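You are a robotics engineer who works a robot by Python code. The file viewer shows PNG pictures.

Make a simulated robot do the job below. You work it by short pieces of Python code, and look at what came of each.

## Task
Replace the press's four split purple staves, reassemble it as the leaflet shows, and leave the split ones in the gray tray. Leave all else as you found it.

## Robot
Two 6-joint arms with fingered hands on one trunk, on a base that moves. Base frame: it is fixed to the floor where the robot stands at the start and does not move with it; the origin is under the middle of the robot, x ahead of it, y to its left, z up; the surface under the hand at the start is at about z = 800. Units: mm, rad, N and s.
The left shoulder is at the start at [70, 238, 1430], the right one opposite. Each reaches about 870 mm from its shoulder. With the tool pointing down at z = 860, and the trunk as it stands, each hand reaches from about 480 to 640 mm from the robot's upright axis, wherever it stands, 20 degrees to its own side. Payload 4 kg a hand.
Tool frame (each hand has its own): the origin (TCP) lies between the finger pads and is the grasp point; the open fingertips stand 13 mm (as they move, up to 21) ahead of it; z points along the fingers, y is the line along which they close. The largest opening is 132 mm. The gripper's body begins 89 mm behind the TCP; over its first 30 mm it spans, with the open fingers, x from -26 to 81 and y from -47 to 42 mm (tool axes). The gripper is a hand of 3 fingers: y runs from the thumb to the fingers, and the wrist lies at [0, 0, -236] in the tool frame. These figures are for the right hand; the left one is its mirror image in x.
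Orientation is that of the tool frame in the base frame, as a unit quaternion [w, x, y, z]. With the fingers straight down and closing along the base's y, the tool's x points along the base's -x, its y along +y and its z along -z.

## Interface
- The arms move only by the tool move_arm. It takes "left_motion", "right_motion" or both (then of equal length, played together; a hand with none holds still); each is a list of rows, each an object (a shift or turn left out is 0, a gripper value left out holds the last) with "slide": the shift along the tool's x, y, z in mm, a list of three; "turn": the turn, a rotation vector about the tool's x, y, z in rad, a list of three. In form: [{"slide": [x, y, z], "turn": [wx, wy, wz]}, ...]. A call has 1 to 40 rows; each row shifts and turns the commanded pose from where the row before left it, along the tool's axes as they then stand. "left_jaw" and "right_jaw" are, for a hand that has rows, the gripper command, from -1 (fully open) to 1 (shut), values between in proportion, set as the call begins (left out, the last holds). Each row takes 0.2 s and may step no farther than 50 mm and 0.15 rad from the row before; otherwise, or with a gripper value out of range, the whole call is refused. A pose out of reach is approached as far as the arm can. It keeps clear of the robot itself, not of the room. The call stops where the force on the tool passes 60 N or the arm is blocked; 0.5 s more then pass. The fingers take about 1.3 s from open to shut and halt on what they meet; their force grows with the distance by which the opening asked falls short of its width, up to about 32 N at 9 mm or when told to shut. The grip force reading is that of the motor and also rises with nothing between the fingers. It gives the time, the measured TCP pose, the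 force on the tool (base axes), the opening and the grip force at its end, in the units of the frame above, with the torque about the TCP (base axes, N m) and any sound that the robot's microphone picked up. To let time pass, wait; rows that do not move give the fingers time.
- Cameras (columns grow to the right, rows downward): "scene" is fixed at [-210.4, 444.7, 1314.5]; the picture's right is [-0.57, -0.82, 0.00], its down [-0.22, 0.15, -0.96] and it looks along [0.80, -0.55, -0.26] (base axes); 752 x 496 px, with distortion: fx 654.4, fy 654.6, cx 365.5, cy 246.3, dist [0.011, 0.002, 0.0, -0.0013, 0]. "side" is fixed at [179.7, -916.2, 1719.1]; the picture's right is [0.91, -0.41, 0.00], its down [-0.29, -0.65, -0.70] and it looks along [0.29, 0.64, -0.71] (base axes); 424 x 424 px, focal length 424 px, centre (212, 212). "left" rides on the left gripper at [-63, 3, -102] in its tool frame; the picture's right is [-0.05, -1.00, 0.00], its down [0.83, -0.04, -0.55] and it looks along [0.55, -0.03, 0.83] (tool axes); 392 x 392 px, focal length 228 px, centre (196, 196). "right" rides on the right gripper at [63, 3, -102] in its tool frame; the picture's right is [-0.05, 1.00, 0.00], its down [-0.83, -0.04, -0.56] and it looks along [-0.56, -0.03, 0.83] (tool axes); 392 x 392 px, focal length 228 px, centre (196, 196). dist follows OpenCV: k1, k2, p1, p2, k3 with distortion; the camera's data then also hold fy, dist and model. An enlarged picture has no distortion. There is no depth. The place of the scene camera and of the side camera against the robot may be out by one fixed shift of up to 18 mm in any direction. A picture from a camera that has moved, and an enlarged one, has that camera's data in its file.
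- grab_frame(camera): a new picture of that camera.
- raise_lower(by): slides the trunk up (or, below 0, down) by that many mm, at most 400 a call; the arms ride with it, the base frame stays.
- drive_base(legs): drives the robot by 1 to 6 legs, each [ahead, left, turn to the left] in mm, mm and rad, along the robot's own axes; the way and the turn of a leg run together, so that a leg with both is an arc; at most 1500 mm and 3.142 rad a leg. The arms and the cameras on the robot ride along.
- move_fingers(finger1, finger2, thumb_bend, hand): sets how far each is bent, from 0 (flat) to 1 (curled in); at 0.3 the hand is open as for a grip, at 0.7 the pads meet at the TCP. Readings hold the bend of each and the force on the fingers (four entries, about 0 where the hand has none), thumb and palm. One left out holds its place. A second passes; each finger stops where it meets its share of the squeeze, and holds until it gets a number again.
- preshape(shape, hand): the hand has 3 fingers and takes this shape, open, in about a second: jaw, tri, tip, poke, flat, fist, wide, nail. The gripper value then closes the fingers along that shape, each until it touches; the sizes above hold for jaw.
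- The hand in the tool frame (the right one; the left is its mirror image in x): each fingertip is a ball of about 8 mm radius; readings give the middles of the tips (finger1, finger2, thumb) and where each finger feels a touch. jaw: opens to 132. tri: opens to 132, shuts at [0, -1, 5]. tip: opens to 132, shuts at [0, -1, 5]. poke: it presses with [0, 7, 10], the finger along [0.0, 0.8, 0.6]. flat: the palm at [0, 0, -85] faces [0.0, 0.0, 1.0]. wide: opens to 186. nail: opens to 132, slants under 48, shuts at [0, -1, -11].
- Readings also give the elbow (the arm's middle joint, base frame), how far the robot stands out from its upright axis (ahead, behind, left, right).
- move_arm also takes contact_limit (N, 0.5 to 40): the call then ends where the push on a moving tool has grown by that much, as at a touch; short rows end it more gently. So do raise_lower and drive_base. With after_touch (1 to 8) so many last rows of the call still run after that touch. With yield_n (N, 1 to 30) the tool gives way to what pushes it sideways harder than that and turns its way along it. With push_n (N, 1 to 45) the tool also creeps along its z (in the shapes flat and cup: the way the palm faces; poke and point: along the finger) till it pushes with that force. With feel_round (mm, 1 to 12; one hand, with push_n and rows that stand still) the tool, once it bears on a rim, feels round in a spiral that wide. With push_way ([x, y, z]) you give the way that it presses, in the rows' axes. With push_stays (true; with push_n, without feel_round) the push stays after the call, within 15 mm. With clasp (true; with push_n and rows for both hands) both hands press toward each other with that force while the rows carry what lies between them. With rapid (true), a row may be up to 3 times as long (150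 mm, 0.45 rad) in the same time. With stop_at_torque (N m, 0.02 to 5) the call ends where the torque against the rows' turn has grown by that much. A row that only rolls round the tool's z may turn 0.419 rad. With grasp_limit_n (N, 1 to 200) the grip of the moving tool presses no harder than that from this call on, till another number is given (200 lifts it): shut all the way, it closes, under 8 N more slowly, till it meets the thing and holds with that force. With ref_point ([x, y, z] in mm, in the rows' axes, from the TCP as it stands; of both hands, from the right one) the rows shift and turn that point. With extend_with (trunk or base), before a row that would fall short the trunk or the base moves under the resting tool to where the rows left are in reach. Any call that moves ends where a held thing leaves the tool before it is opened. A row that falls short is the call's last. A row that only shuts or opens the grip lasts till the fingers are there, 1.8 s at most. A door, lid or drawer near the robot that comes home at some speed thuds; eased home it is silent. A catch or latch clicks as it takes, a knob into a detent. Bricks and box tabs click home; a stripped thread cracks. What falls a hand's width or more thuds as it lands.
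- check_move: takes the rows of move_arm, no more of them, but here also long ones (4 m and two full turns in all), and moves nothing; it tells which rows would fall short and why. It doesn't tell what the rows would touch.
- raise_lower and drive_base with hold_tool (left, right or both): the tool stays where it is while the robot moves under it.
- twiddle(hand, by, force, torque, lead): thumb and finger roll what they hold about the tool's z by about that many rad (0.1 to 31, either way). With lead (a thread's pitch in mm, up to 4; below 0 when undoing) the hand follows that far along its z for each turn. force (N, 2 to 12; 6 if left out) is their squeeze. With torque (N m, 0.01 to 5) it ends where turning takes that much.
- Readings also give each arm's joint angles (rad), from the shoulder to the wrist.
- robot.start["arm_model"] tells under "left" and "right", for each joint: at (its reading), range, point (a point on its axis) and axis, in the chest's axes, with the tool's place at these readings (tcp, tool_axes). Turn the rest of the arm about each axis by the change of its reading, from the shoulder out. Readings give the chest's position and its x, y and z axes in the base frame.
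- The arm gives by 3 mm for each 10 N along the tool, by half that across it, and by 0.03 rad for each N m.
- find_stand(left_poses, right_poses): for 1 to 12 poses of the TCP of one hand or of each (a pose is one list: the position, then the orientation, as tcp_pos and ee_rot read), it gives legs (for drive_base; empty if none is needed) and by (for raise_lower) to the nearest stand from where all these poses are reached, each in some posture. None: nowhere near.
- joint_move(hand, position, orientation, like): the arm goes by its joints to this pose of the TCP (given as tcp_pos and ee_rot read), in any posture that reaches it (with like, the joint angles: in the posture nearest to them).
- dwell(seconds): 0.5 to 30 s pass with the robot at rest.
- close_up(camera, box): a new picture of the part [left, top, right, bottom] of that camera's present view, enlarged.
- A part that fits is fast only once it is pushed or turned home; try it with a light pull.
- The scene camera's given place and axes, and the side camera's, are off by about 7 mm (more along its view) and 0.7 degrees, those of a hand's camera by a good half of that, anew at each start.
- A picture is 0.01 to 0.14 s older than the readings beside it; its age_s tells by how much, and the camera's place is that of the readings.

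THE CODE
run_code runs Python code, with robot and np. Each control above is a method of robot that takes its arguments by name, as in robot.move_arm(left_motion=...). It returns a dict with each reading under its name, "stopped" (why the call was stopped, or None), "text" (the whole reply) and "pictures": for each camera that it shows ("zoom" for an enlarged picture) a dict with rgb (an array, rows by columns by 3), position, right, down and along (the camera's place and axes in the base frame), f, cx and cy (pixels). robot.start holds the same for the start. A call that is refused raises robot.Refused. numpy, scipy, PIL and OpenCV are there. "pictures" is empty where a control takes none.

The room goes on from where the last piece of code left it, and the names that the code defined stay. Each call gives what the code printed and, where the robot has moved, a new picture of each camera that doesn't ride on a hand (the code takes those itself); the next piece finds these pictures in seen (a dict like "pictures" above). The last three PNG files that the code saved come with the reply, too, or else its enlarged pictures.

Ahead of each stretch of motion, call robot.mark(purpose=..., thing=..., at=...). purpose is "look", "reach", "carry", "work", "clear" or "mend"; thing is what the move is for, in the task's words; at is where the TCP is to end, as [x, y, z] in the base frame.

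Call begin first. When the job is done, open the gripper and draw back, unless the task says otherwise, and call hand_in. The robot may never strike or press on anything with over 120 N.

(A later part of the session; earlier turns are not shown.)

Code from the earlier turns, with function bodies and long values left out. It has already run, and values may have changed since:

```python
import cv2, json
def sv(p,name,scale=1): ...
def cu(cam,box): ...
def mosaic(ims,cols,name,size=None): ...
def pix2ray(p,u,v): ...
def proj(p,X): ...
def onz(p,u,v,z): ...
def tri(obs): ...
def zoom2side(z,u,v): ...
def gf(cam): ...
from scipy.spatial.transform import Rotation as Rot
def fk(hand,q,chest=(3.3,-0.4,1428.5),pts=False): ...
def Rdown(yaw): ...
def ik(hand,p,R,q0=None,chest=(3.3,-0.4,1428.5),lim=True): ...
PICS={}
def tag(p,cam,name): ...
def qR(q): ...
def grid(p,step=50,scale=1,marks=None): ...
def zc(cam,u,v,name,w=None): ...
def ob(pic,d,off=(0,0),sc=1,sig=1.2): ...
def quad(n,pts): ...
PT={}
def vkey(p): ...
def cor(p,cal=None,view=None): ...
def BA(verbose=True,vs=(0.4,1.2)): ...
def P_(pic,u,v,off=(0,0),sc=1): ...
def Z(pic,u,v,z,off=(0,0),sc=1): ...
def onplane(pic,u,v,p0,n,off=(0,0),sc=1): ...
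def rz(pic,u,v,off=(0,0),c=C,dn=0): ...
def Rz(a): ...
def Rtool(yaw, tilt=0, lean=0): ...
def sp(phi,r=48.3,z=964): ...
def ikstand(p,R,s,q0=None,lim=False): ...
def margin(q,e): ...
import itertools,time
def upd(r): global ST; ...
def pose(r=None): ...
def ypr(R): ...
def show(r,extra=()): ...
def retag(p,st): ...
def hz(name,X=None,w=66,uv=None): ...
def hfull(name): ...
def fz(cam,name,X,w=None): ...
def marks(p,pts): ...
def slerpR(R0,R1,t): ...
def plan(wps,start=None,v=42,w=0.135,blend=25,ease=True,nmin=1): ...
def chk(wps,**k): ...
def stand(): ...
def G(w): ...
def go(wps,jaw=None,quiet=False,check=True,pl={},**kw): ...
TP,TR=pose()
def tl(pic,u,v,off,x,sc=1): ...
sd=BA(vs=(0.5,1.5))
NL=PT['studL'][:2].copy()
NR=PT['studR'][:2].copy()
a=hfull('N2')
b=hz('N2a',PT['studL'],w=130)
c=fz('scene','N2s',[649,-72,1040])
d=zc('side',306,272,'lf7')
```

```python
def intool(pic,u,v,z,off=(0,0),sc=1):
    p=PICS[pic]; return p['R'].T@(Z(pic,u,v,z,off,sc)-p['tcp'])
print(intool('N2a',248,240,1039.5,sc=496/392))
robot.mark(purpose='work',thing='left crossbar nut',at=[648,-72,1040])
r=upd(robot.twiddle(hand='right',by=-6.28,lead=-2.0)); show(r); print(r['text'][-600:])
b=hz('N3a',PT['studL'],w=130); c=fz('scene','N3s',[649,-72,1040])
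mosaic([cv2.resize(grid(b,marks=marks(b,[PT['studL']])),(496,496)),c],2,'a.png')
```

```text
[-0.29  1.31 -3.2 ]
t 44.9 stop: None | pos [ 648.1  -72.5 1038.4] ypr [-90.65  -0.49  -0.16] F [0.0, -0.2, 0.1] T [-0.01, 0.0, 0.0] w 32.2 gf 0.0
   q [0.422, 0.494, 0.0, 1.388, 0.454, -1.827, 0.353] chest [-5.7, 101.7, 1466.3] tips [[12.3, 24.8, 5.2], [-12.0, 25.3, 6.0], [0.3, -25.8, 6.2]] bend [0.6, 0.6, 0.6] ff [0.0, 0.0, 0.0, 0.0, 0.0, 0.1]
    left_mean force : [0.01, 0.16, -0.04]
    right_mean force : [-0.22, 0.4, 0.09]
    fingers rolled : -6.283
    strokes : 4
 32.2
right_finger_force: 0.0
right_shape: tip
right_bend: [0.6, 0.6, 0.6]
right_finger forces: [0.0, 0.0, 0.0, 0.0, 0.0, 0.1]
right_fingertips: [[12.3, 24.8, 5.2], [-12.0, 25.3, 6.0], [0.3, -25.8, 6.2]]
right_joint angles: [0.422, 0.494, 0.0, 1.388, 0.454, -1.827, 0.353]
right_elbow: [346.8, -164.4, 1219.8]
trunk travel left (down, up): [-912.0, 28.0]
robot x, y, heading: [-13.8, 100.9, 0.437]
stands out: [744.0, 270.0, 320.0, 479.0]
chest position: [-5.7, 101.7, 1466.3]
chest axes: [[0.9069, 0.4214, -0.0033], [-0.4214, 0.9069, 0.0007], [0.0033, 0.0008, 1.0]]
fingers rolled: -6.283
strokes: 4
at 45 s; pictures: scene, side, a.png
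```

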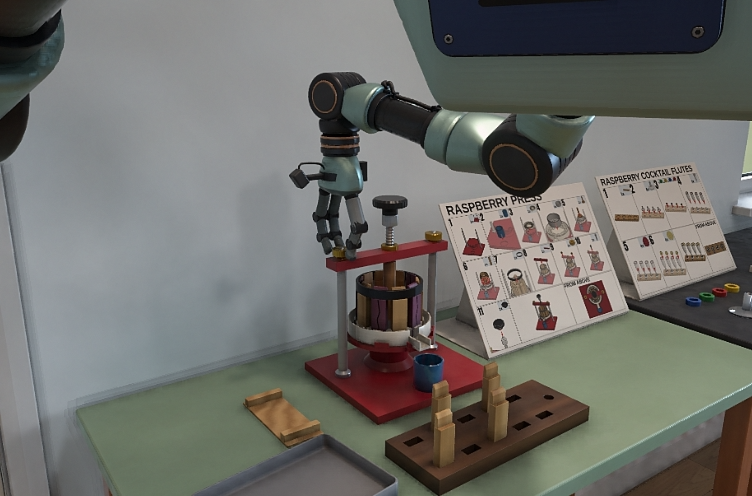

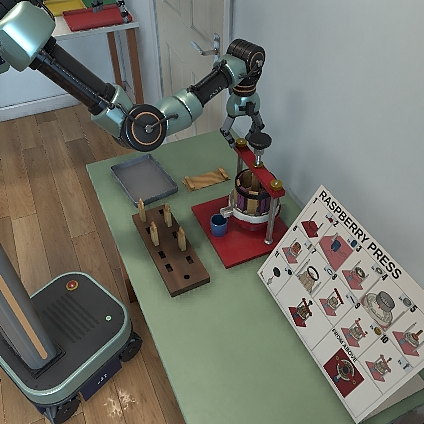

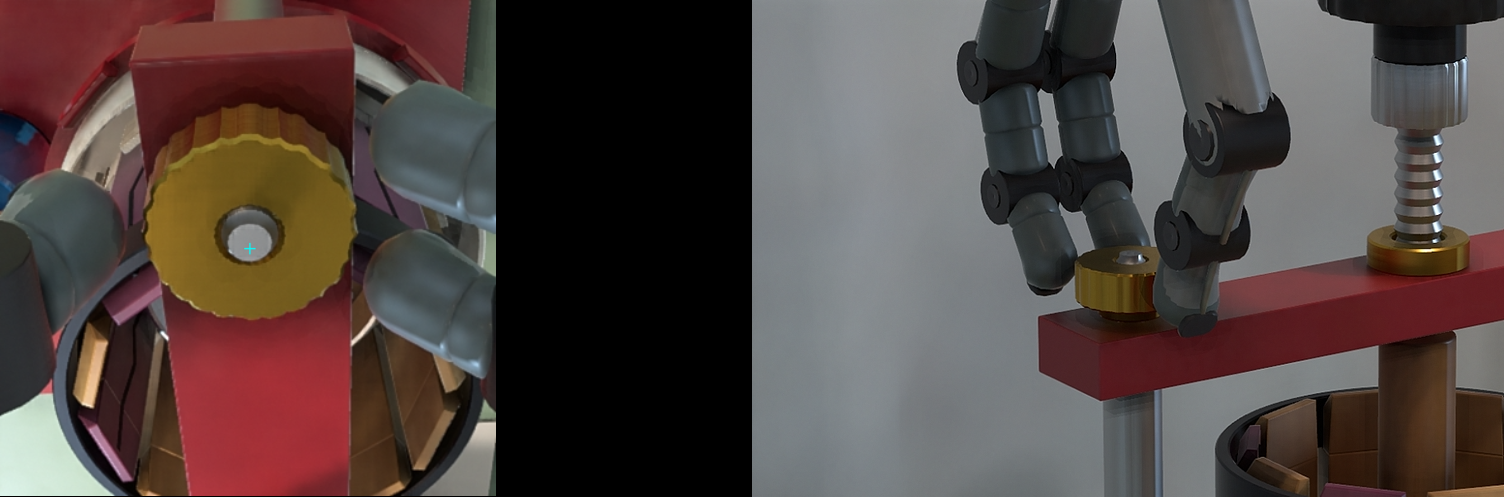

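```python
A=PICS['N2s']['rgb'][235:335,310:430]; B=PICS['N3s']['rgb'][235:335,310:430]
def yel(I): I=I.astype(float); return np.clip((I[...,1]-I[...,2])/(I[...,1]+10),0,1)
for col in (20,25,30,35,40):
    o=[]
    for I in (A,B):
        y=yel(I)[:,col]; m=np.where(y>.35)[0]; o.append((m.min(),m.max()))
    print(col,o)
print(np.linalg.norm(PT['studL']-cor('N3s')['position'])/PICS['N3s']['f'])
mosaic([A,B],2,'a.png',size=(600,500))
```

```text
20 [(np.int64(34), np.int64(73)), (np.int64(29), np.int64(69))]
25 [(np.int64(24), np.int64(77)), (np.int64(32), np.int64(71))]
30 [(np.int64(38), np.int64(77)), (np.int64(33), np.int64(74))]
35 [(np.int64(35), np.int64(80)), (np.int64(34), np.int64(75))]
40 [(np.int64(39), np.int64(94)), (np.int64(35), np.int64(80))]
0.2676411019779435
at 45 s; pictures: a.png
```

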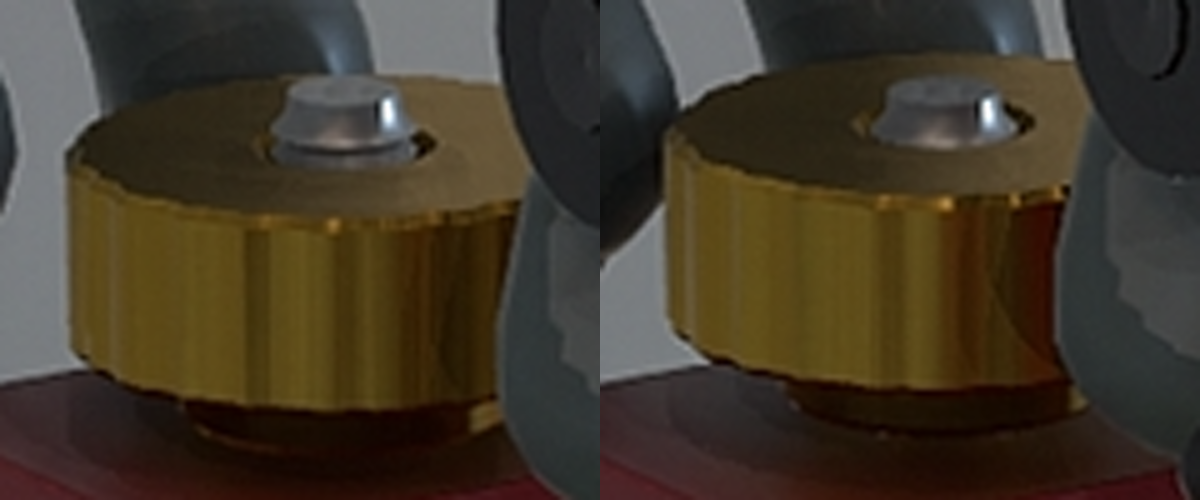

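```python
robot.mark(purpose='work',thing='left crossbar nut',at=[648,-72,1045])
t=time.time()
r=upd(robot.twiddle(hand='right',by=-31,lead=-1.25)); show(r); print(time.time()-t)
b=hz('N4a',PT['studL'],w=130); c=fz('scene','N4s',[649,-72,1040])
mosaic([cv2.resize(grid(b,marks=marks(b,[PT['studL']])),(496,496)),c],2,'a.png')
```

```text
t 107.1 stop: None | pos [ 648.5  -72.  1042.3] ypr [79.04  0.04  0.41] F [-1.1, 0.2, -0.1] T [0.01, -0.01, -0.03] w 28.1 gf 0.0
   q [0.426, 0.499, 0.0, 1.393, 0.464, -1.831, -2.604] chest [-5.7, 101.7, 1466.3] tips [[12.3, 23.0, 5.7], [-12.1, 23.2, 5.0], [0.1, -22.5, 3.5]] bend [0.61, 0.61, 0.62] ff [0.0, 0.1, 0.0, 0.0, 0.0, 0.0]
    left_mean force : [0.02, 0.07, -0.1]
    right_mean force : [0.28, 0.03, -0.53]
    fingers rolled : -15.533
    strokes : 6
102.53451108932495
at 107 s; pictures: scene, side, a.png
```

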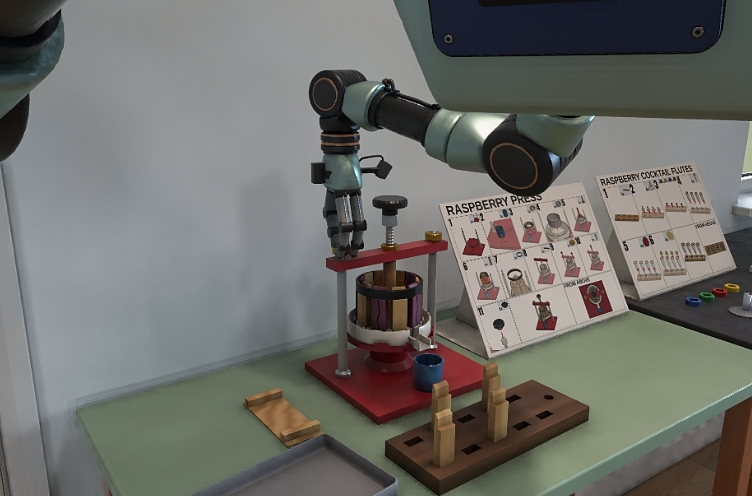

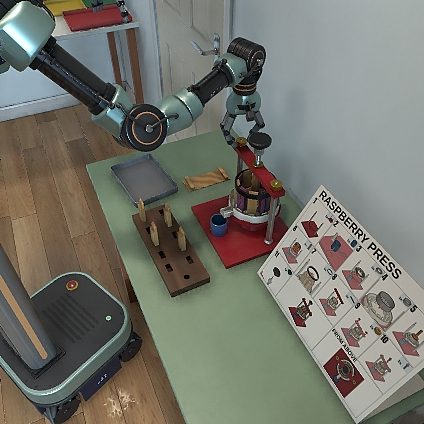

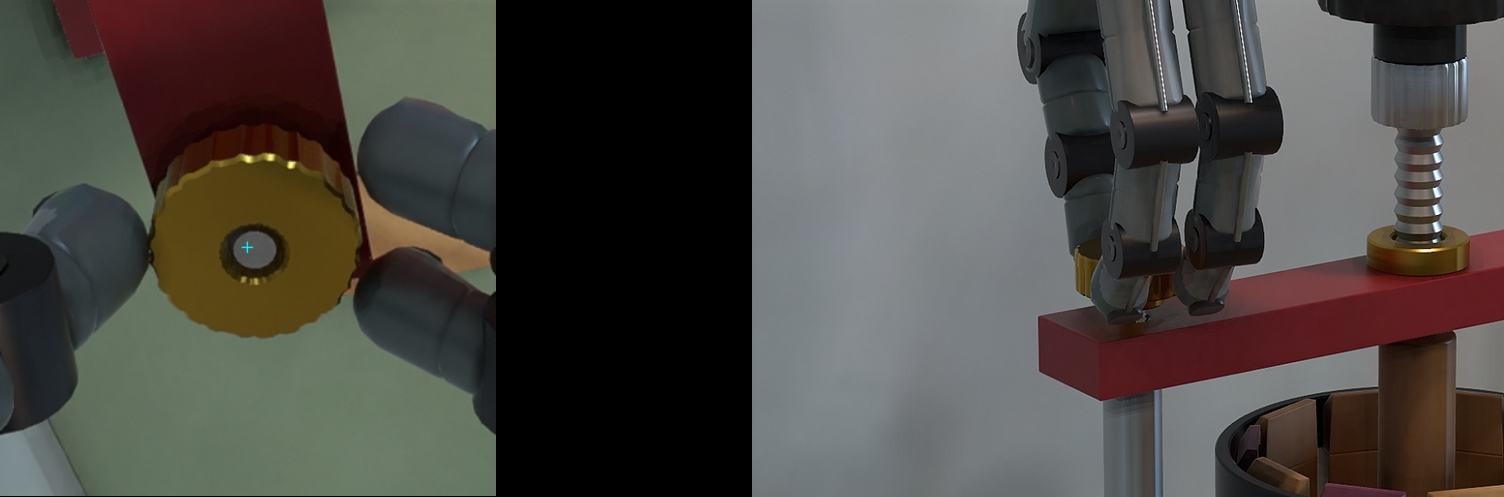

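```python
print(r['text'][-300:])
robot.mark(purpose='work',thing='left crossbar nut',at=[648,-72,1046])
r=upd(robot.twiddle(hand='right',by=-31,lead=-1.2)); show(r)
b=hz('N5a',PT['studL'],w=130); c=fz('scene','N5s',[649,-72,1040])
mosaic([cv2.resize(grid(b,marks=marks(b,[PT['studL']])),(496,496)),c],2,'a.png')
```

```text
1221.6]
trunk travel left (down, up): [-912.0, 28.0]
robot x, y, heading: [-13.8, 100.9, 0.437]
stands out: [744.0, 270.0, 320.0, 508.0]
chest position: [-5.7, 101.7, 1466.3]
chest axes: [[0.9069, 0.4214, -0.0033], [-0.4214, 0.9069, 0.0007], [0.0033, 0.0008, 1.0]]
fingers rolled: -15.533
strokes: 6
t 136.9 stop: it has come off its thread and is still held | pos [ 649.   -71.  1046.7] ypr [78.72 -0.03  0.32] F [-0.2, -0.2, -0.6] T [-0.04, 0.0, 0.02] w 20.3 gf 9.1
   q [0.428, 0.506, 0.0, 1.405, 0.478, -1.841, -2.594] chest [-5.6, 101.7, 1466.3] tips [[12.1, 17.5, 6.1], [-11.8, 18.5, 5.9], [-0.2, -20.2, 3.9]] bend [0.64, 0.64, 0.63] ff [5.4, 3.9, 0.0, 0.0, 8.8, 0.0]
    right_touch : [[8.4, 12.8, 5.9], [-8.4, 12.5, 4.8], [-0.4, -14.0, 3.7]]
    fingers rolled : -6.283
    strokes : 3
at 137 s; pictures: scene, side, a.png
```

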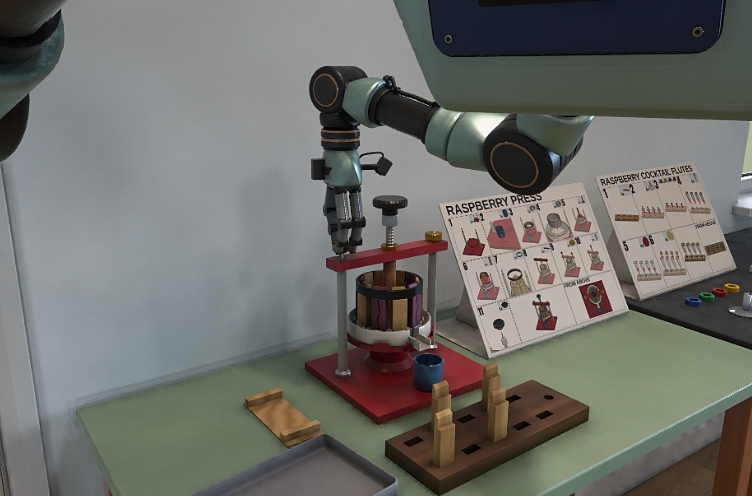

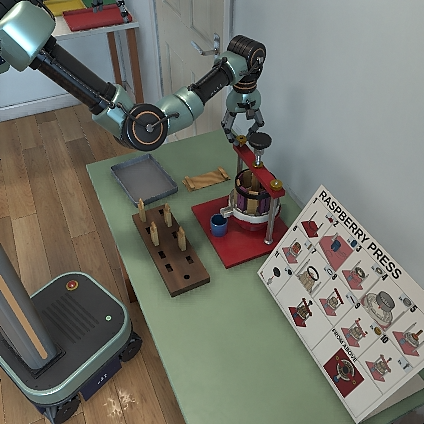

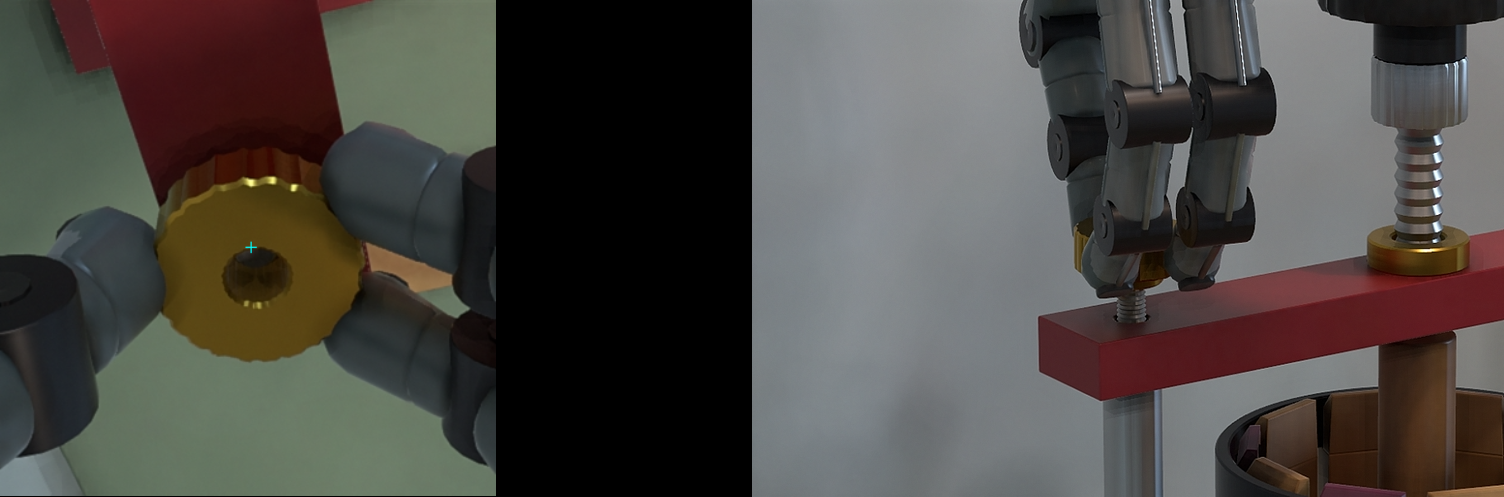

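```python
def down(dz,lim=2.0,step=2.0,**kw):
    p,R=pose(); n=int(np.ceil(dz/step)); s=R.T@np.array([0,0,-dz/n])
    r=upd(robot.move_arm(right_motion=[dict(slide=list(map(float,s)))]*n,contact_limit=lim,**kw)); show(r); return r
PKL=np.array([528.,-72.]); PKR=np.array([528.,-262.])
robot.mark(purpose='carry',thing='left crossbar nut',at=[528,-72,832])
p,R=pose()
go([((p[0],p[1],1066),Rtool(78.7)),((590,-72,1062),Rtool(72)),((535,-72,985),Rtool(60)),((528,-72,880),Rtool(50)),((528,-72,838),Rtool(50))],pl=dict(blend=12))
down(9,lim=1.5,step=1.5)
b=hz('N6a',ST['right_tcp_pos'],w=130); c=fz('scene','N6s',[528,-72,835])
mosaic([cv2.resize(b['rgb'],(496,496)),c],2,'a.png')
```

```text
t 139.3 stop: None | pos [527.8 -71.8 838.9] ypr [50.05 -0.05 -0.1 ] F [-1.2, -0.7, -0.2] T [0.01, -0.01, -0.04] w 21.4 gf 32.1
   q [0.045, 0.344, 0.0, 1.312, 0.351, -1.37, -2.096] chest [-6.1, 101.7, 1466.3] tips [[12.2, 17.7, 4.7], [-12.3, 17.3, 3.7], [-0.2, -19.6, 3.5]] bend [0.65, 0.65, 0.63] ff [16.2, 15.3, 0.1, 0.0, 29.1, 0.0]
    right_touch : [[9.3, 13.6, 4.9], [-9.4, 13.3, 4.4], [-0.1, -13.6, 3.7]]
    right joints allow a turn about the tool's z of : [5.061, -0.873]
   rows 10 err [-0.2  0.2  0.9]
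t 141.2 stop: stopped in row 6 (right hand): the force on the tool changed by as much as was asked; the commanded pose now lies on the row's line, as far along as the tool got | pos [528.1 -70.4 831.5] ypr [50.05  0.   -0.  ] F [1.2, -0.7, 2.1] T [0.01, 0.03, 0.0] w 21.4 gf 32.0
   q [0.051, 0.335, 0.0, 1.283, 0.344, -1.347, -2.105] chest [-6.7, 100.5, 1466.8] tips [[12.2, 17.7, 4.7], [-12.3, 17.3, 3.7], [-0.2, -19.6, 3.5]] bend [0.65, 0.65, 0.63] ff [16.3, 15.3, 0.0, 0.1, 29.7, 0.0]
    right_touch : [[9.0, 13.1, 3.9], [-10.0, 13.1, 4.7], [1.1, -13.4, 3.4]]
    right joints allow a turn about the tool's z of : [5.061, -0.873]
    stopped in row 6 (right hand) : the force on the tool changed by as much as was asked; the commanded pose now lies on the row's line, as far along as the tool got
at 141 s; pictures: scene, side, a.png
```

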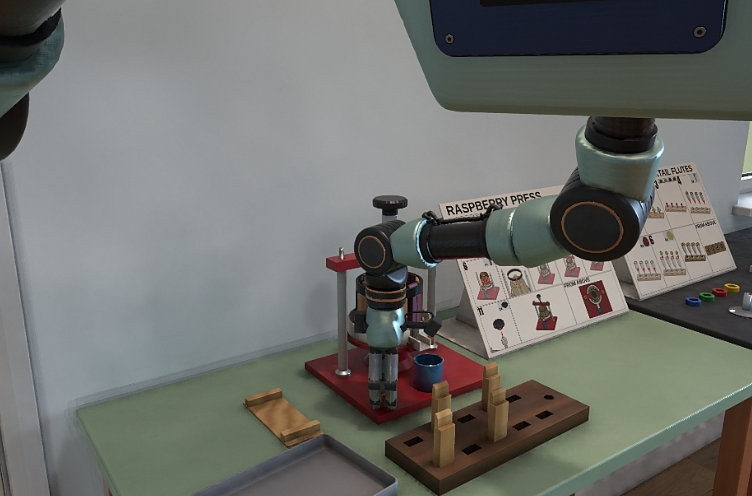

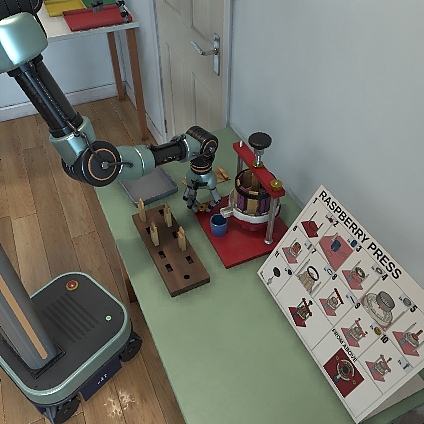

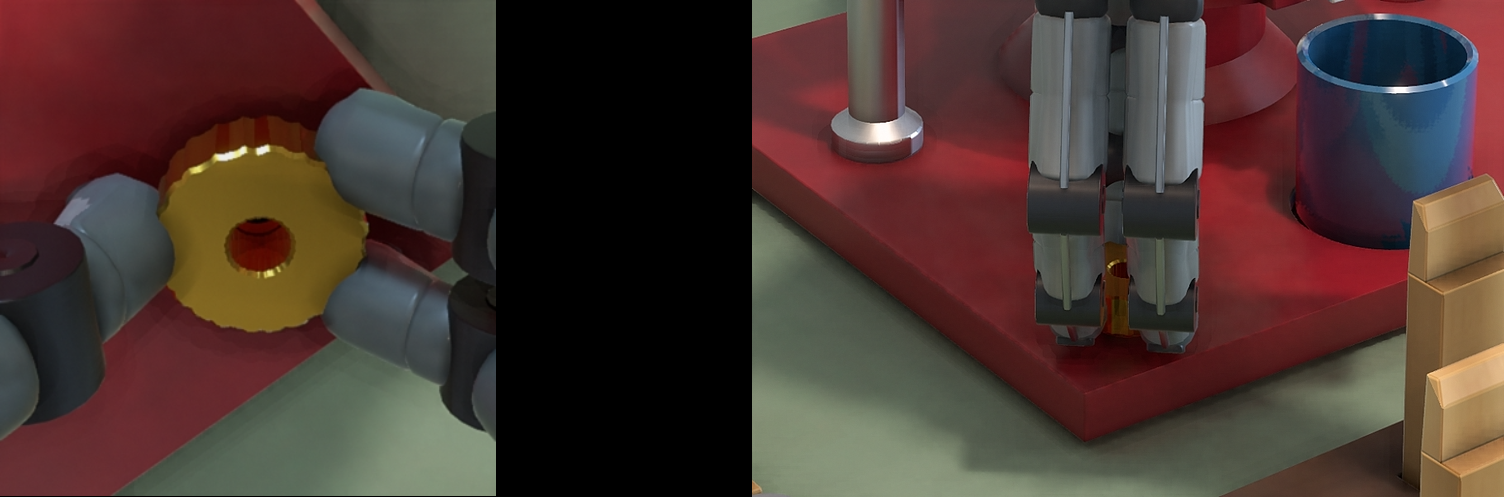

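```python
C=np.r_[(NL+NR)/2,0]
def finger_pts(h):
    M=np.array([30.,-88]); T=np.array([h,5.]); L2=np.interp(h,[8,31,74],[55.5,55.8,56]); d=np.linalg.norm(T-M); d=min(d,49+L2-.3)
    a=np.arctan2(*(T-M))+np.arccos((49**2+d*d-L2**2)/(2*49*d)); Pp=M+49*np.array([np.sin(a),np.cos(a)])
    D=Pp+(T-Pp)*.6+np.array([1.,.5]); return M,Pp,D,T
def hand_spheres(w):
    M,Pp,D,T=finger_pts(w/2+8); S_=[]
    for nm,x,sg in (('f1',12,1),('f2',-12,1),('th',0,-1)):
        for A,B,r_,n in ((M,Pp,10,8),(Pp,D,8.7,7),(D,T,8,6)):
            for t_ in np.linspace(0,1,n): q=A+(B-A)*t_; S_.append((nm+('tip' if (A is D and t_>.5) else ''),x,sg*q[0],q[1],r_))
        for J,r_ in ((Pp,9.5),(D,8.5)):
            for dx in (-4,4): S_.append((nm,x+dx,sg*J[0],J[1],r_))
    for x in (-16,0,16):
        for y in (-35,-17,0,17,35):
            for z in (-98,-112,-126): S_.append(('palm',x,y,z,12.5))
    S_+=[('cam',68,3,-108,21),('cam',45,3,-112,12),('box',-36,0,-122,14),('box',-36,0,-142,14),('wrist',0,0,-150,40),('wrist',0,0,-185,38),('wrist',0,0,-236,62)]
    return [s[0] for s in S_],np.array([s[1:] for s in S_],float)
def cyl(c,r,z0,z1):
    def f(X):
        a=np.hypot(X[:,0]-c[0],X[:,1]-c[1])-r; b=np.maximum(z0-X[:,2],X[:,2]-z1)
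        return np.hypot(np.maximum(a,0),np.maximum(b,0))+np.minimum(np.maximum(a,b),0)
    return f
def ring(c,r0,r1,z0,z1):
    def f(X):
        a=np.abs(np.hypot(X[:,0]-c[0],X[:,1]-c[1])-(r0+r1)/2)-(r1-r0)/2; b=np.maximum(z0-X[:,2],X[:,2]-z1)
        return np.hypot(np.maximum(a,0),np.maximum(b,0))+np.minimum(np.maximum(a,b),0)
    return f
def box(c,hx,hy,z0,z1,yaw=0):
    def f(X):
        q=np.abs((X-[c[0],c[1],(z0+z1)/2])@Rz(yaw))-[hx,hy,(z1-z0)/2]
        return np.linalg.norm(np.maximum(q,0),axis=1)+np.minimum(q.max(1),0)
    return f
def union(*fs): return lambda X: np.min([f(X) for f in fs],0)
def stave(c,ang,zb): # c: centre of body, ang: direction of the outer face
    u=np.array([np.cos(np.radians(ang)),np.sin(np.radians(ang))])
    return union(box(c,5.75,12.3,zb,zb+72,ang),box(np.array(c[:2])-3*u,2.75,12.3,zb+72,zb+91,ang))
def bar_at(c,yaw,zb): return union(box(c,15.9,115,zb,zb+13.6,yaw),cyl(c,14.5,zb,zb+21),cyl(c,7,zb,zb+55),cyl(c,13.5,zb+54,zb+88),cyl(c,29,zb+87,zb+100))
W={'table':lambda X:X[:,2]-804.5,'wall':lambda X:812-X[:,0],'postL':union(cyl(NL,7.2,817,1008.3),cyl(NL,4,1008,1039.5)),'postR':union(cyl(NR,7.2,817,1008.3),cyl(NR,4,1008,1039.5)),
 'bar':bar_at(C,0,1008.2),'pan':union(cyl(C,78,860,880),ring(C,68,72,870,899),box(C+[-85,0,0],16,13,875,892)),'stem':cyl(C,10.7,900,999),'hoop':ring(C,53.2,57.5,951,967),'cup':cyl((539,-166.5),21,817,862),
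 'redbase':box((612,-166),110,125,804,817.5),'rack':box((386.5,-160),54.5,152.5,804,824,2.3),'leaflet':lambda X:np.maximum((574-X[:,0])*.85+(X[:,2]-804)*.53,X[:,1]+335),
 'tray':lambda X:np.maximum(box((412.5,144),73.5,104,804,826,7.5)(X),-box((412.5,144),70,100.5,807,900,7.5)(X)),'rest':box((602,67.5),65,30,804,817.5)}
for a in range(18,360,36): W['s%d'%a]=stave(sp(a,51.3),a,879)
RK={}
ex=(PT['n5pp']+PT['n5pm']+PT['n5mm']+PT['n5mp'])/4; f1c=(PT['f1pp']+PT['f1pm']+PT['f1mm']+PT['f1mp'])/4; f3c=(PT['f3pp']+PT['f3pm']+PT['f3mm']+PT['f3mp'])/4; n4c=(PT['n4pp']+PT['n4pm']+PT['n4mm']+PT['n4mp'])/4
dv=(f3c-f1c)/2; RK={'A':n4c-3*dv,'B':n4c-dv,'Cc':f1c+dv,'D':f3c+dv}; print(RK,dv,np.degrees(np.arctan2(dv[0],-dv[1])))
for k,v_ in RK.items(): W['new'+k]=stave(v_,182.3,805)
def rows2poses(rows,start=None,sub=4):
    p,R=start or pose(); out=[(p,R)]
    for r_ in rows:
        s=np.array(r_.get('slide',[0,0,0])); t_=np.array(r_.get('turn',[0,0,0]))
        for k in range(1,sub+1): out.append((p+R@s*k/sub,R@Rot.from_rotvec(t_*k/sub).as_matrix()))
        p,R=out[-1]
    return out
def clear(poses_,w,skip=(),n=4,held=None):
    nm,Sp=hand_spheres(w)
    if held is not None: nm=nm+['held']*len(held); Sp=np.vstack([Sp,held])
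    X=np.concatenate([p+Sp[:,:3]@R.T for p,R in poses_]); rr=np.tile(Sp[:,3],len(poses_)); out=[]
    for k,f in W.items():
        if k in skip: continue
        d=f(X)-rr; i=d.argmin(); out.append((round(float(d[i]),1),k,nm[i%len(nm)],int(i//len(nm))))
    return sorted(out)[:n]
def dry(wps,w,pl={},start=None,**k):
    rows=plan(wps,start=start,**pl); print(len(rows),'rows',clear(rows2poses(rows,start),w,**k)); return rows
def jaw(w=None,g=None,**kw):
    r=upd(robot.move_arm(right_motion=[dict(slide=[0,0,0])],right_jaw=G(w) if g is None else g,**kw)); show(r); return r
p,R=pose(); PKL_pose=(p.copy(),R.copy())
wps=[((p[0],p[1],900),R),((530,-130,1000),Rtool(15)),((560,-240,1055),Rtool(-50)),((625,-264,1064),Rtool(-85)),((NR[0]-.7,NR[1]-.5,1058),Rtool(-90))]
rows=dry(wps,44,n=7); print(robot.check_move(right_motion=rows)['text'])
```

```text
{'A': array([351.47, -38.92, 824.29]), 'B': array([ 355.5 , -138.76,  824.15]), 'Cc': array([413.58, -86.49, 824.29]), 'D': array([ 417.62, -186.34,  824.15])} [  2.02 -49.92  -0.07] 2.3141522561095744
22 rows [(1.0, 'redbase', 'f2tip', 0), (9.5, 'postR', 'f2tip', 77), (10.1, 'bar', 'f1', 70), (12.6, 'pan', 'th', 0), (14.0, 'table', 'f1tip', 0), (25.4, 'hoop', 'th', 14), (28.2, 's162', 'th', 11)]
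every row is in reach
right fingertips at the last pose, as now bent (base frame): [[665.0, -253.0, 1053.0], [665.0, -277.0, 1053.0], [629.0, -265.0, 1054.0]]
at 141 s; pictures: scene, side
```

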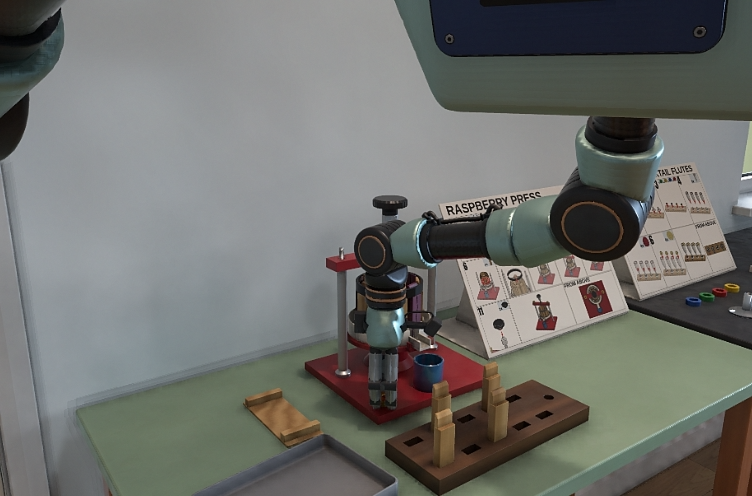

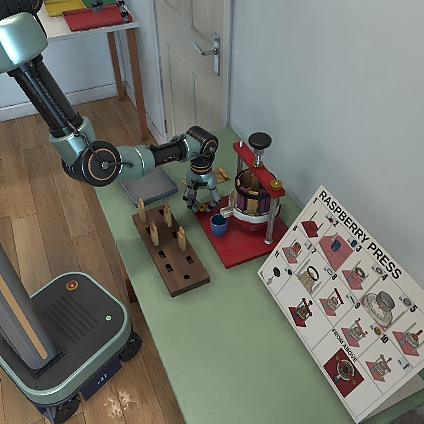

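```python
robot.mark(purpose='clear',thing='left crossbar nut',at=[528,-71,832])
jaw(42)
robot.mark(purpose='reach',thing='right crossbar nut',at=[648,-263,1036])
p,R=pose()
wps=[((p[0],p[1],900),R),((528,-130,1000),Rtool(15)),((555,-248,1060),Rtool(-55)),((625,-265,1066),Rtool(-87)),((NR[0]-.7,NR[1]-.5,1060),Rtool(-90))]
dry(wps,42); go(wps)
a=hz('M1a',PT['studR'],w=90); b=hz('M1b',PT['barNR']+[15,0,0],w=90); c=fz('scene','M1s',[528,-72,835])
mosaic([grid(a,marks=marks(a,[PT['studR']])),grid(b,marks=marks(b,[PT['barNR']])),c['rgb'][50:442,180:572]],3,'a.png')
```

```text
t 142.7 stop: None | pos [528.1 -73.1 831.4] ypr [50.05  0.   -0.  ] F [-0.2, -0.6, 0.0] T [0.02, -0.02, 0.02] w 41.7 gf 0.0
   q [0.051, 0.337, 0.0, 1.281, 0.346, -1.346, -2.105] chest [-6.6, 100.4, 1466.8] tips [[11.8, 29.6, 4.5], [-11.7, 29.4, 6.2], [-0.5, -30.1, 3.9]] bend [0.57, 0.57, 0.57] ff [0.0, 0.0, 0.1, 0.0, 0.1, 0.0]
    left_mean force : [0.1, 0.03, -0.05]
    right_mean force : [0.04, -0.1, 0.62]
    right joints allow a turn about the tool's z of : [5.061, -0.873]
22 rows [(0.9, 'redbase', 'f2tip', 0), (11.4, 'pan', 'th', 0), (12.9, 'postR', 'f2tip', 79), (13.9, 'table', 'f1tip', 0)]
NOT MOVED right hand would fall short: row 16 (row 16: the arm can't take that pose from this posture; short by 7.0 mm and 0.052 rad; another posture of the arm reaches the last pose; with extend_with the robot looks for a place from which the rows are in reach)
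right fingertips at the last pose, as now bent (base frame): [[677.0, -250.0, 1055.0], [677.0, -274.0, 1054.0], [618.0, -262.0, 1056.0]]
Traceback (most recent call last):
  File "code25", line 6, in <module>
    dry(wps,42); go(wps)
                 ~~^^^^^
  File "code15", line 6, in go
    if 'would fall short' in c['text']: print('NOT MOVED',c['text']); raise RuntimeError('unreachable')
                                                                      ^^^^^^^^^^^^^^^^^^^^^^^^^^^^^^^^^
RuntimeError: unreachable
at 143 s; pictures: scene, side
```

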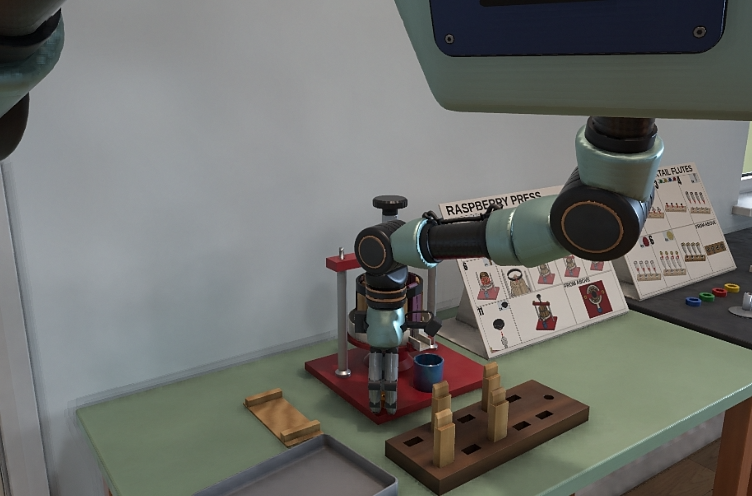

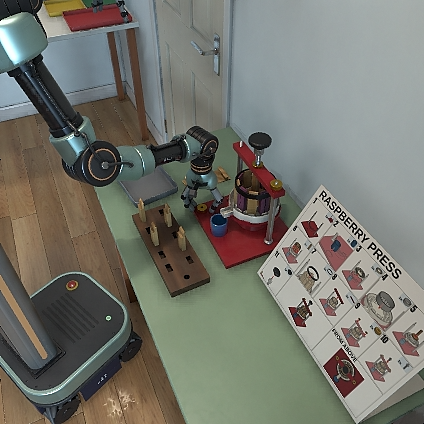

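```python
CMD=[np.array([528.0,-71.7,831.5]),Rtool(50.03)]; CV=[0.3]   # filtered estimate of the commanded pose, its variance
def cmd(): return CMD[0].copy(),CMD[1].copy()
def filt(rows=None,reset=False):
    p,R=pose()
    if reset: CMD[0],CMD[1]=p,R; CV[0]=1.0; return
    if rows: CMD[0],CMD[1]=rows2poses(rows,cmd(),1)[-1]
    CV[0]+=0.06; k=CV[0]/(CV[0]+1); CV[0]*=1-k
    if np.linalg.norm(p-CMD[0])>4: print('  !! far from commanded',p-CMD[0]); k=1; CV[0]=1.
    CMD[0]=CMD[0]+k*(p-CMD[0]); CMD[1]=slerpR(CMD[1],R,k)
def go(wps,jaw=None,check=True,pl={},tail=0,**kw):
    rows=plan(wps,start=cmd(),**pl)+[dict(slide=[0,0,0])]*tail
    if check:
        c=robot.check_move(right_motion=rows)
        if 'would fall short' in c['text']: print('NOT MOVED',c['text']); raise RuntimeError('unreachable')
    if jaw is not None: kw['right_jaw']=jaw
    r=upd(robot.move_arm(right_motion=rows,**kw)); show(r)
    print('   rows',len(rows),'err',pose()[0]-np.array(wps[-1][0]))
    if r['stopped']: filt(reset=True)
    else: filt(rows)
    return r
def down(dz,lim=2.0,step=2.0,**kw):
    p,R=cmd(); n=int(np.ceil(dz/step)); s=R.T@np.array([0,0,-dz/n]); rows=[dict(slide=list(map(float,s)))]*n
    r=upd(robot.move_arm(right_motion=rows,contact_limit=lim,**kw)); show(r)
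    if r['stopped']: CMD[0][2]=pose()[0][2]; filt()
    else: filt(rows)
    return r
def jaw(w=None,g=None,**kw):
    r=upd(robot.move_arm(right_motion=[dict(slide=[0,0,0])],right_jaw=G(w) if g is None else g,**kw)); show(r); filt(); return r
def show(r,extra=()):
    p,R=pose(r)
    print('t',r['clock'],'stop:',r['stopped'],'| pos',p,'ypr',ypr(R),'F',r['right_ft_force'],'T',r['right_ft_torque'],'w',r['right_grip_width'],'gf',r['right_finger_force'])
    print('   q',r['right_joint angles'],'chest z',r['chest position'][2],'tips',r['right_fingertips'],'ff',r['right_finger forces'])
    known=set(robot.start.keys())
    for k in r:
        if k not in known and k!='pictures' and not k.startswith(('left_','right joints allow','stopped in')): print('   ',k,':',r[k])
def dry(wps,w,pl={},start=None,**k):
    start=start or cmd(); rows=plan(wps,start=start,**pl); print(len(rows),'rows',clear(rows2poses(rows,start),w,**k)); return rows
p,R=cmd()
wps=[((p[0],p[1],900),R),((530,-130,995),Rtool(15)),((562,-240,1052),Rtool(-52)),((625,-264,1064),Rtool(-86)),((NR[0]-.7,NR[1]-.5,1059),Rtool(-90))]
dry(wps,42); go(wps)
a=hz('M1a',PT['studR'],w=90); b=hz('M1b',PT['barNR']+[15,0,0],w=90); c=fz('scene','M1s',[528,-72,835])
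mosaic([grid(a,marks=marks(a,[PT['studR']])),grid(b,marks=marks(b,[PT['barNR']])),c['rgb'][50:442,180:572]],3,'a.png')
```

```text
22 rows [(1.0, 'redbase', 'f2tip', 0), (9.0, 'postR', 'f2tip', 78), (10.3, 'bar', 'f1', 70), (12.4, 'pan', 'th', 0)]
t 147.8 stop: None | pos [ 648.9 -263.2 1057.6] ypr [-90.     0.32  -0.  ] F [0.4, -0.3, 0.9] T [-0.02, 0.03, 0.0] w 41.5 gf 0.1
   q [0.241, 0.967, 0.0, 1.251, 0.932, -1.621, 0.173] chest z 1466.7 tips [[11.8, 29.6, 4.5], [-11.7, 29.4, 6.2], [-0.5, -30.1, 3.9]] ff [0.1, 0.0, 0.1, 0.0, 0.1, 0.0]
   rows 22 err [ 1.34 -0.02 -1.4 ]
at 148 s; pictures: scene, side, a.png
```

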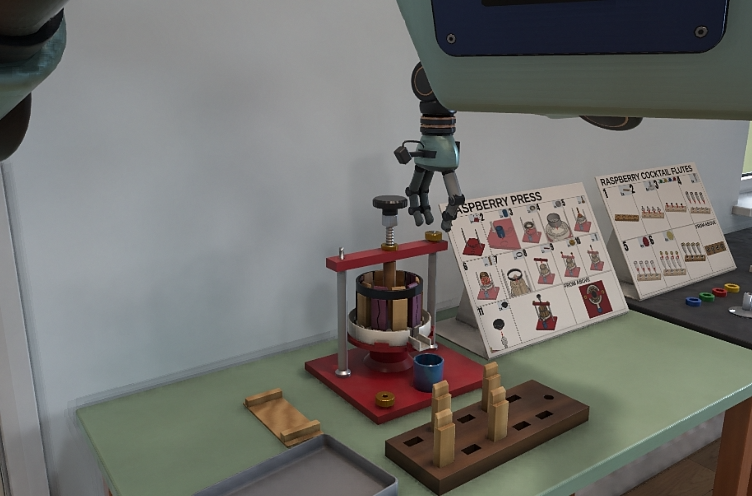

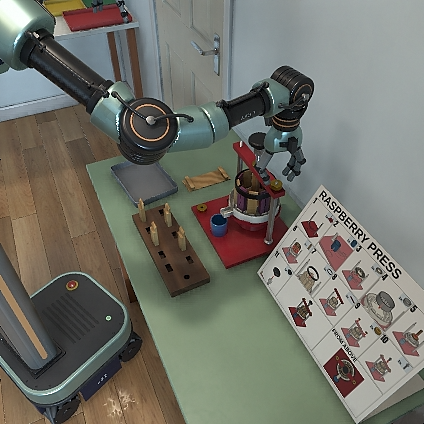

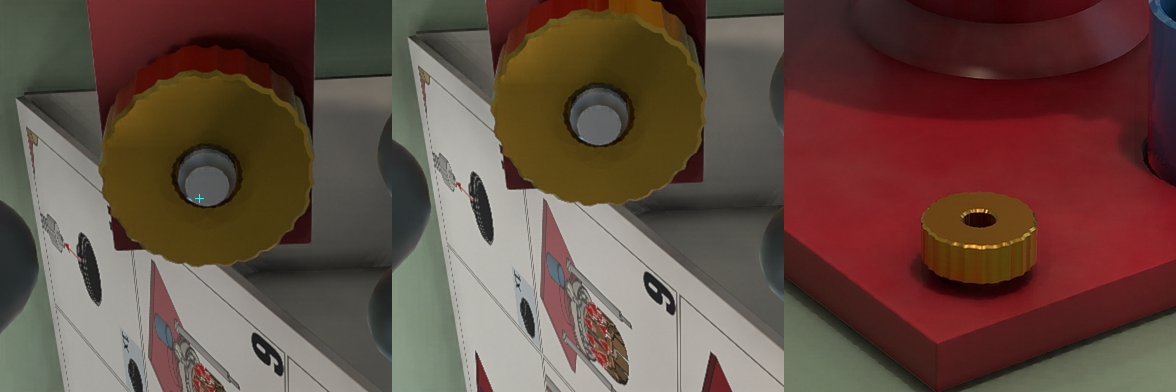

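```python
ob('M1a',dict(studR=(207,186)),sig=1.0); ob('M1b',dict(barNR=(506,189)),off=(392,0))
v_=intool('M1a',207,186,1039.3); print(v_, Z('M1a',207,186,1039.3))
p,R=cmd(); tgt=p+R@np.array([v_[0]-.5,v_[1]-.7,0]); tgt[2]=1035.8; print(tgt)
go([(tgt,Rtool(-90))],pl=dict(v=12,blend=5))
robot.mark(purpose='work',thing='right crossbar nut',at=[648,-263,1046])
for i in range(3):
    r=upd(robot.twiddle(hand='right',by=-31,lead=-1.25)); show(r)
    if r['stopped']: break
filt(reset=True)
b=hz('M2a',PT['studR'],w=130); c=fz('scene','M2s',[649,-262,1040])
mosaic([cv2.resize(grid(b,marks=marks(b,[PT['studR']])),(496,496)),c],2,'a.png')
```

```text
[ 2.38  0.49 18.31] [ 649.38 -260.71 1039.3 ]
[ 647.71 -261.3  1035.8 ]
t 148.8 stop: None | pos [ 648.2 -262.6 1034.4] ypr [-89.84   0.32  -0.  ] F [-0.3, 0.1, 0.2] T [-0.01, 0.0, 0.0] w 41.5 gf 0.0
   q [0.243, 0.925, 0.0, 1.208, 0.89, -1.585, 0.147] chest z 1466.7 tips [[11.8, 29.6, 4.5], [-11.7, 29.4, 6.2], [-0.5, -30.1, 3.9]] ff [0.0, 0.0, 0.1, 0.0, 0.0, 0.1]
   rows 2 err [ 0.49 -1.3  -1.4 ]
t 218.5 stop: None | pos [ 647.5 -260.8 1038.1] ypr [70.46 -0.26 -0.37] F [0.5, -0.2, 0.2] T [0.01, 0.02, 0.04] w 30.3 gf 0.1
   q [0.246, 0.93, 0.0, 1.213, 0.897, -1.597, -2.649] chest z 1466.7 tips [[11.2, 23.3, 5.4], [-11.2, 23.2, 4.9], [0.4, -25.8, 3.1]] ff [0.0, 0.0, 0.0, 0.1, 0.1, 0.0]
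    right_mean force : [0.2, 0.31, 0.2]
    fingers rolled : -15.376
    strokes : 7
t 273.7 stop: it has come off its thread and is still held | pos [ 648.6 -261.4 1046.5] ypr [70.37 -0.53 -0.75] F [0.3, 0.3, 0.1] T [0.02, 0.04, 0.01] w 20.4 gf 9.2
   q [0.26, 0.939, 0.0, 1.213, 0.911, -1.616, -2.651] chest z 1466.7 tips [[12.4, 18.3, 4.0], [-12.7, 17.4, 4.7], [-0.2, -20.3, 3.5]] ff [5.4, 4.2, 0.0, 0.0, 9.1, 0.0]
    right_touch : [[8.5, 13.4, 5.1], [-7.9, 11.9, 4.6], [-0.4, -13.6, 4.0]]
    fingers rolled : -12.566
    strokes : 5
at 274 s; pictures: scene, side, a.png
```

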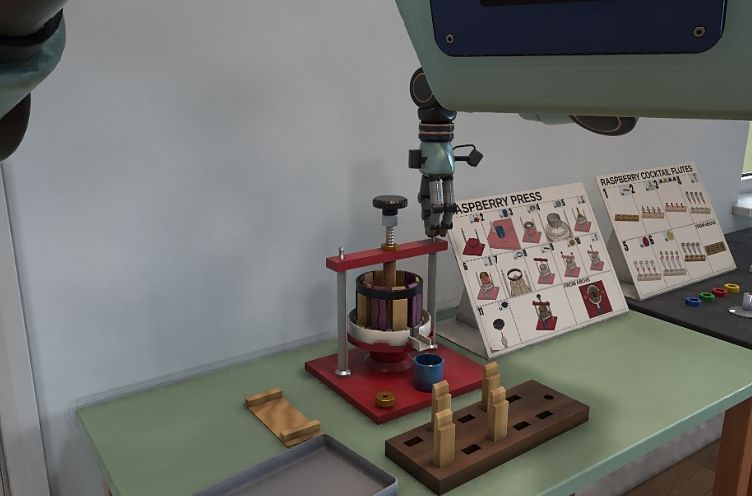

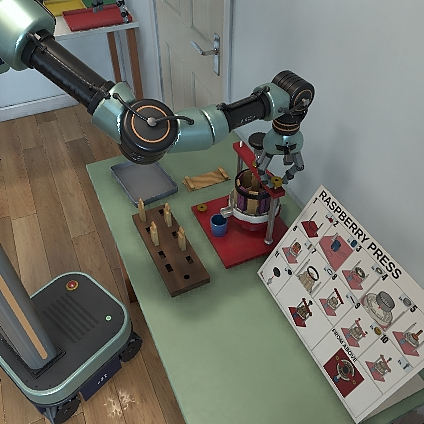

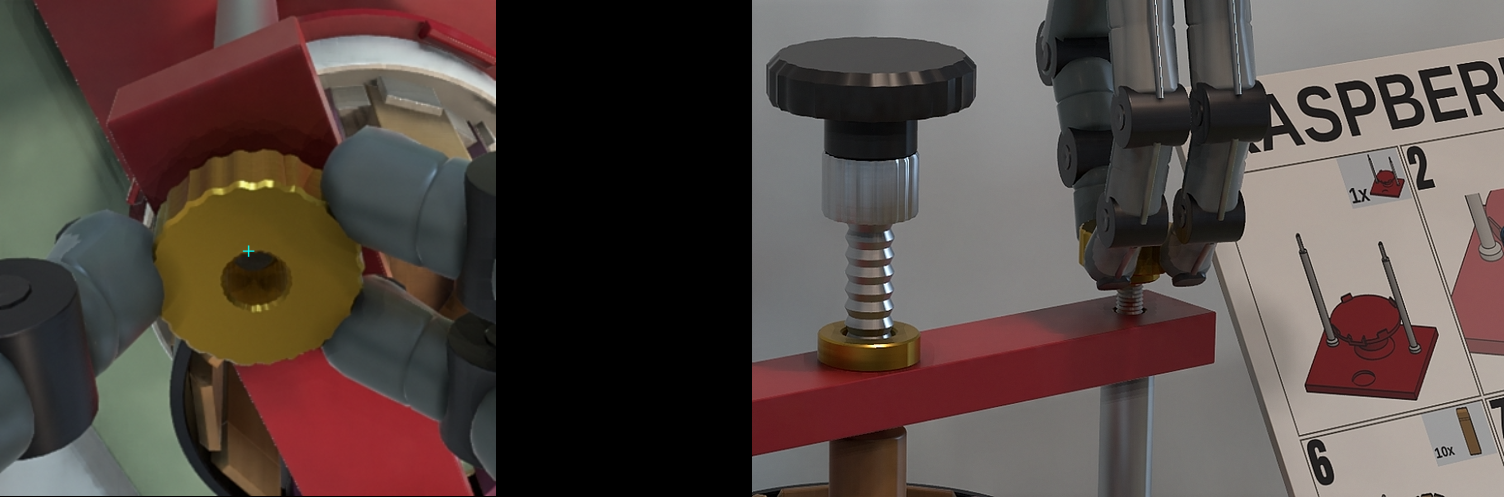

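```python
robot.mark(purpose='carry',thing='right crossbar nut',at=[528,-262,832])
CMD[1]=Rtool(70.4,0,0) if False else CMD[1]
p,R=cmd()
wps=[((p[0],p[1],1066),Rtool(70.4)),((585,-262,1058),Rtool(62)),((532,-262,980),Rtool(38)),((528,-262,880),Rtool(10)),((528,-262,837),Rtool(10))]
dry(wps,22,pl=dict(blend=12),held=np.array([[0,0,8,8]]),n=6)
go(wps,pl=dict(blend=12),grasp_limit_n=12)
down(8,lim=1.5,step=1.5)
b=hz('M3a',ST['right_tcp_pos'],w=130); c=fz('scene','M3s',[528,-262,835])
mosaic([cv2.resize(b['rgb'],(496,496)),c],2,'a.png')
```

```text
12 rows [(-9.0, 'postR', 'held', 0), (3.5, 'redbase', 'held', 48), (8.7, 'bar', 'held', 0), (16.5, 'table', 'held', 48), (20.6, 'cup', 'f2', 48), (24.1, 'pan', 'f2', 48)]
t 277.2 stop: None | pos [ 529.5 -262.5  836.8] ypr [ 9.98 -0.14 -0.33] F [-0.5, 0.6, -0.6] T [0.01, 0.02, -0.01] w 20.7 gf 12.2
   q [-0.094, 0.717, 0.0, 1.127, 0.803, -1.147, -1.625] chest z 1466.7 tips [[12.5, 16.5, 4.7], [-12.7, 17.4, 4.7], [-0.2, -20.3, 3.5]] ff [6.3, 5.5, 0.0, 0.0, 11.3, 0.0]
    right_touch : [[9.1, 12.1, 4.7], [-7.3, 12.3, 4.6], [-0.3, -14.1, 3.3]]
   rows 12 err [ 1.5 -0.5 -0.2]
t 279.0 stop: stopped in row 6 (right hand): the force on the tool changed by as much as was asked; the commanded pose now lies on the row's line, as far along as the tool got | pos [ 529.7 -262.3  829.9] ypr [ 9.98 -0.14 -0.33] F [-0.3, -0.4, 0.3] T [0.0, 0.01, 0.0] w 20.8 gf 12.3
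   q [-0.08, 0.703, 0.0, 1.096, 0.792, -1.134, -1.642] chest z 1466.7 tips [[12.5, 16.5, 4.7], [-12.7, 17.4, 4.7], [-0.2, -20.3, 3.5]] ff [6.4, 5.7, 0.0, 0.1, 12.1, 0.0]
    right_touch : [[8.2, 11.4, 6.4], [-7.7, 12.6, 5.0], [-0.2, -13.8, 4.0]]
at 279 s; pictures: scene, side, a.png
```

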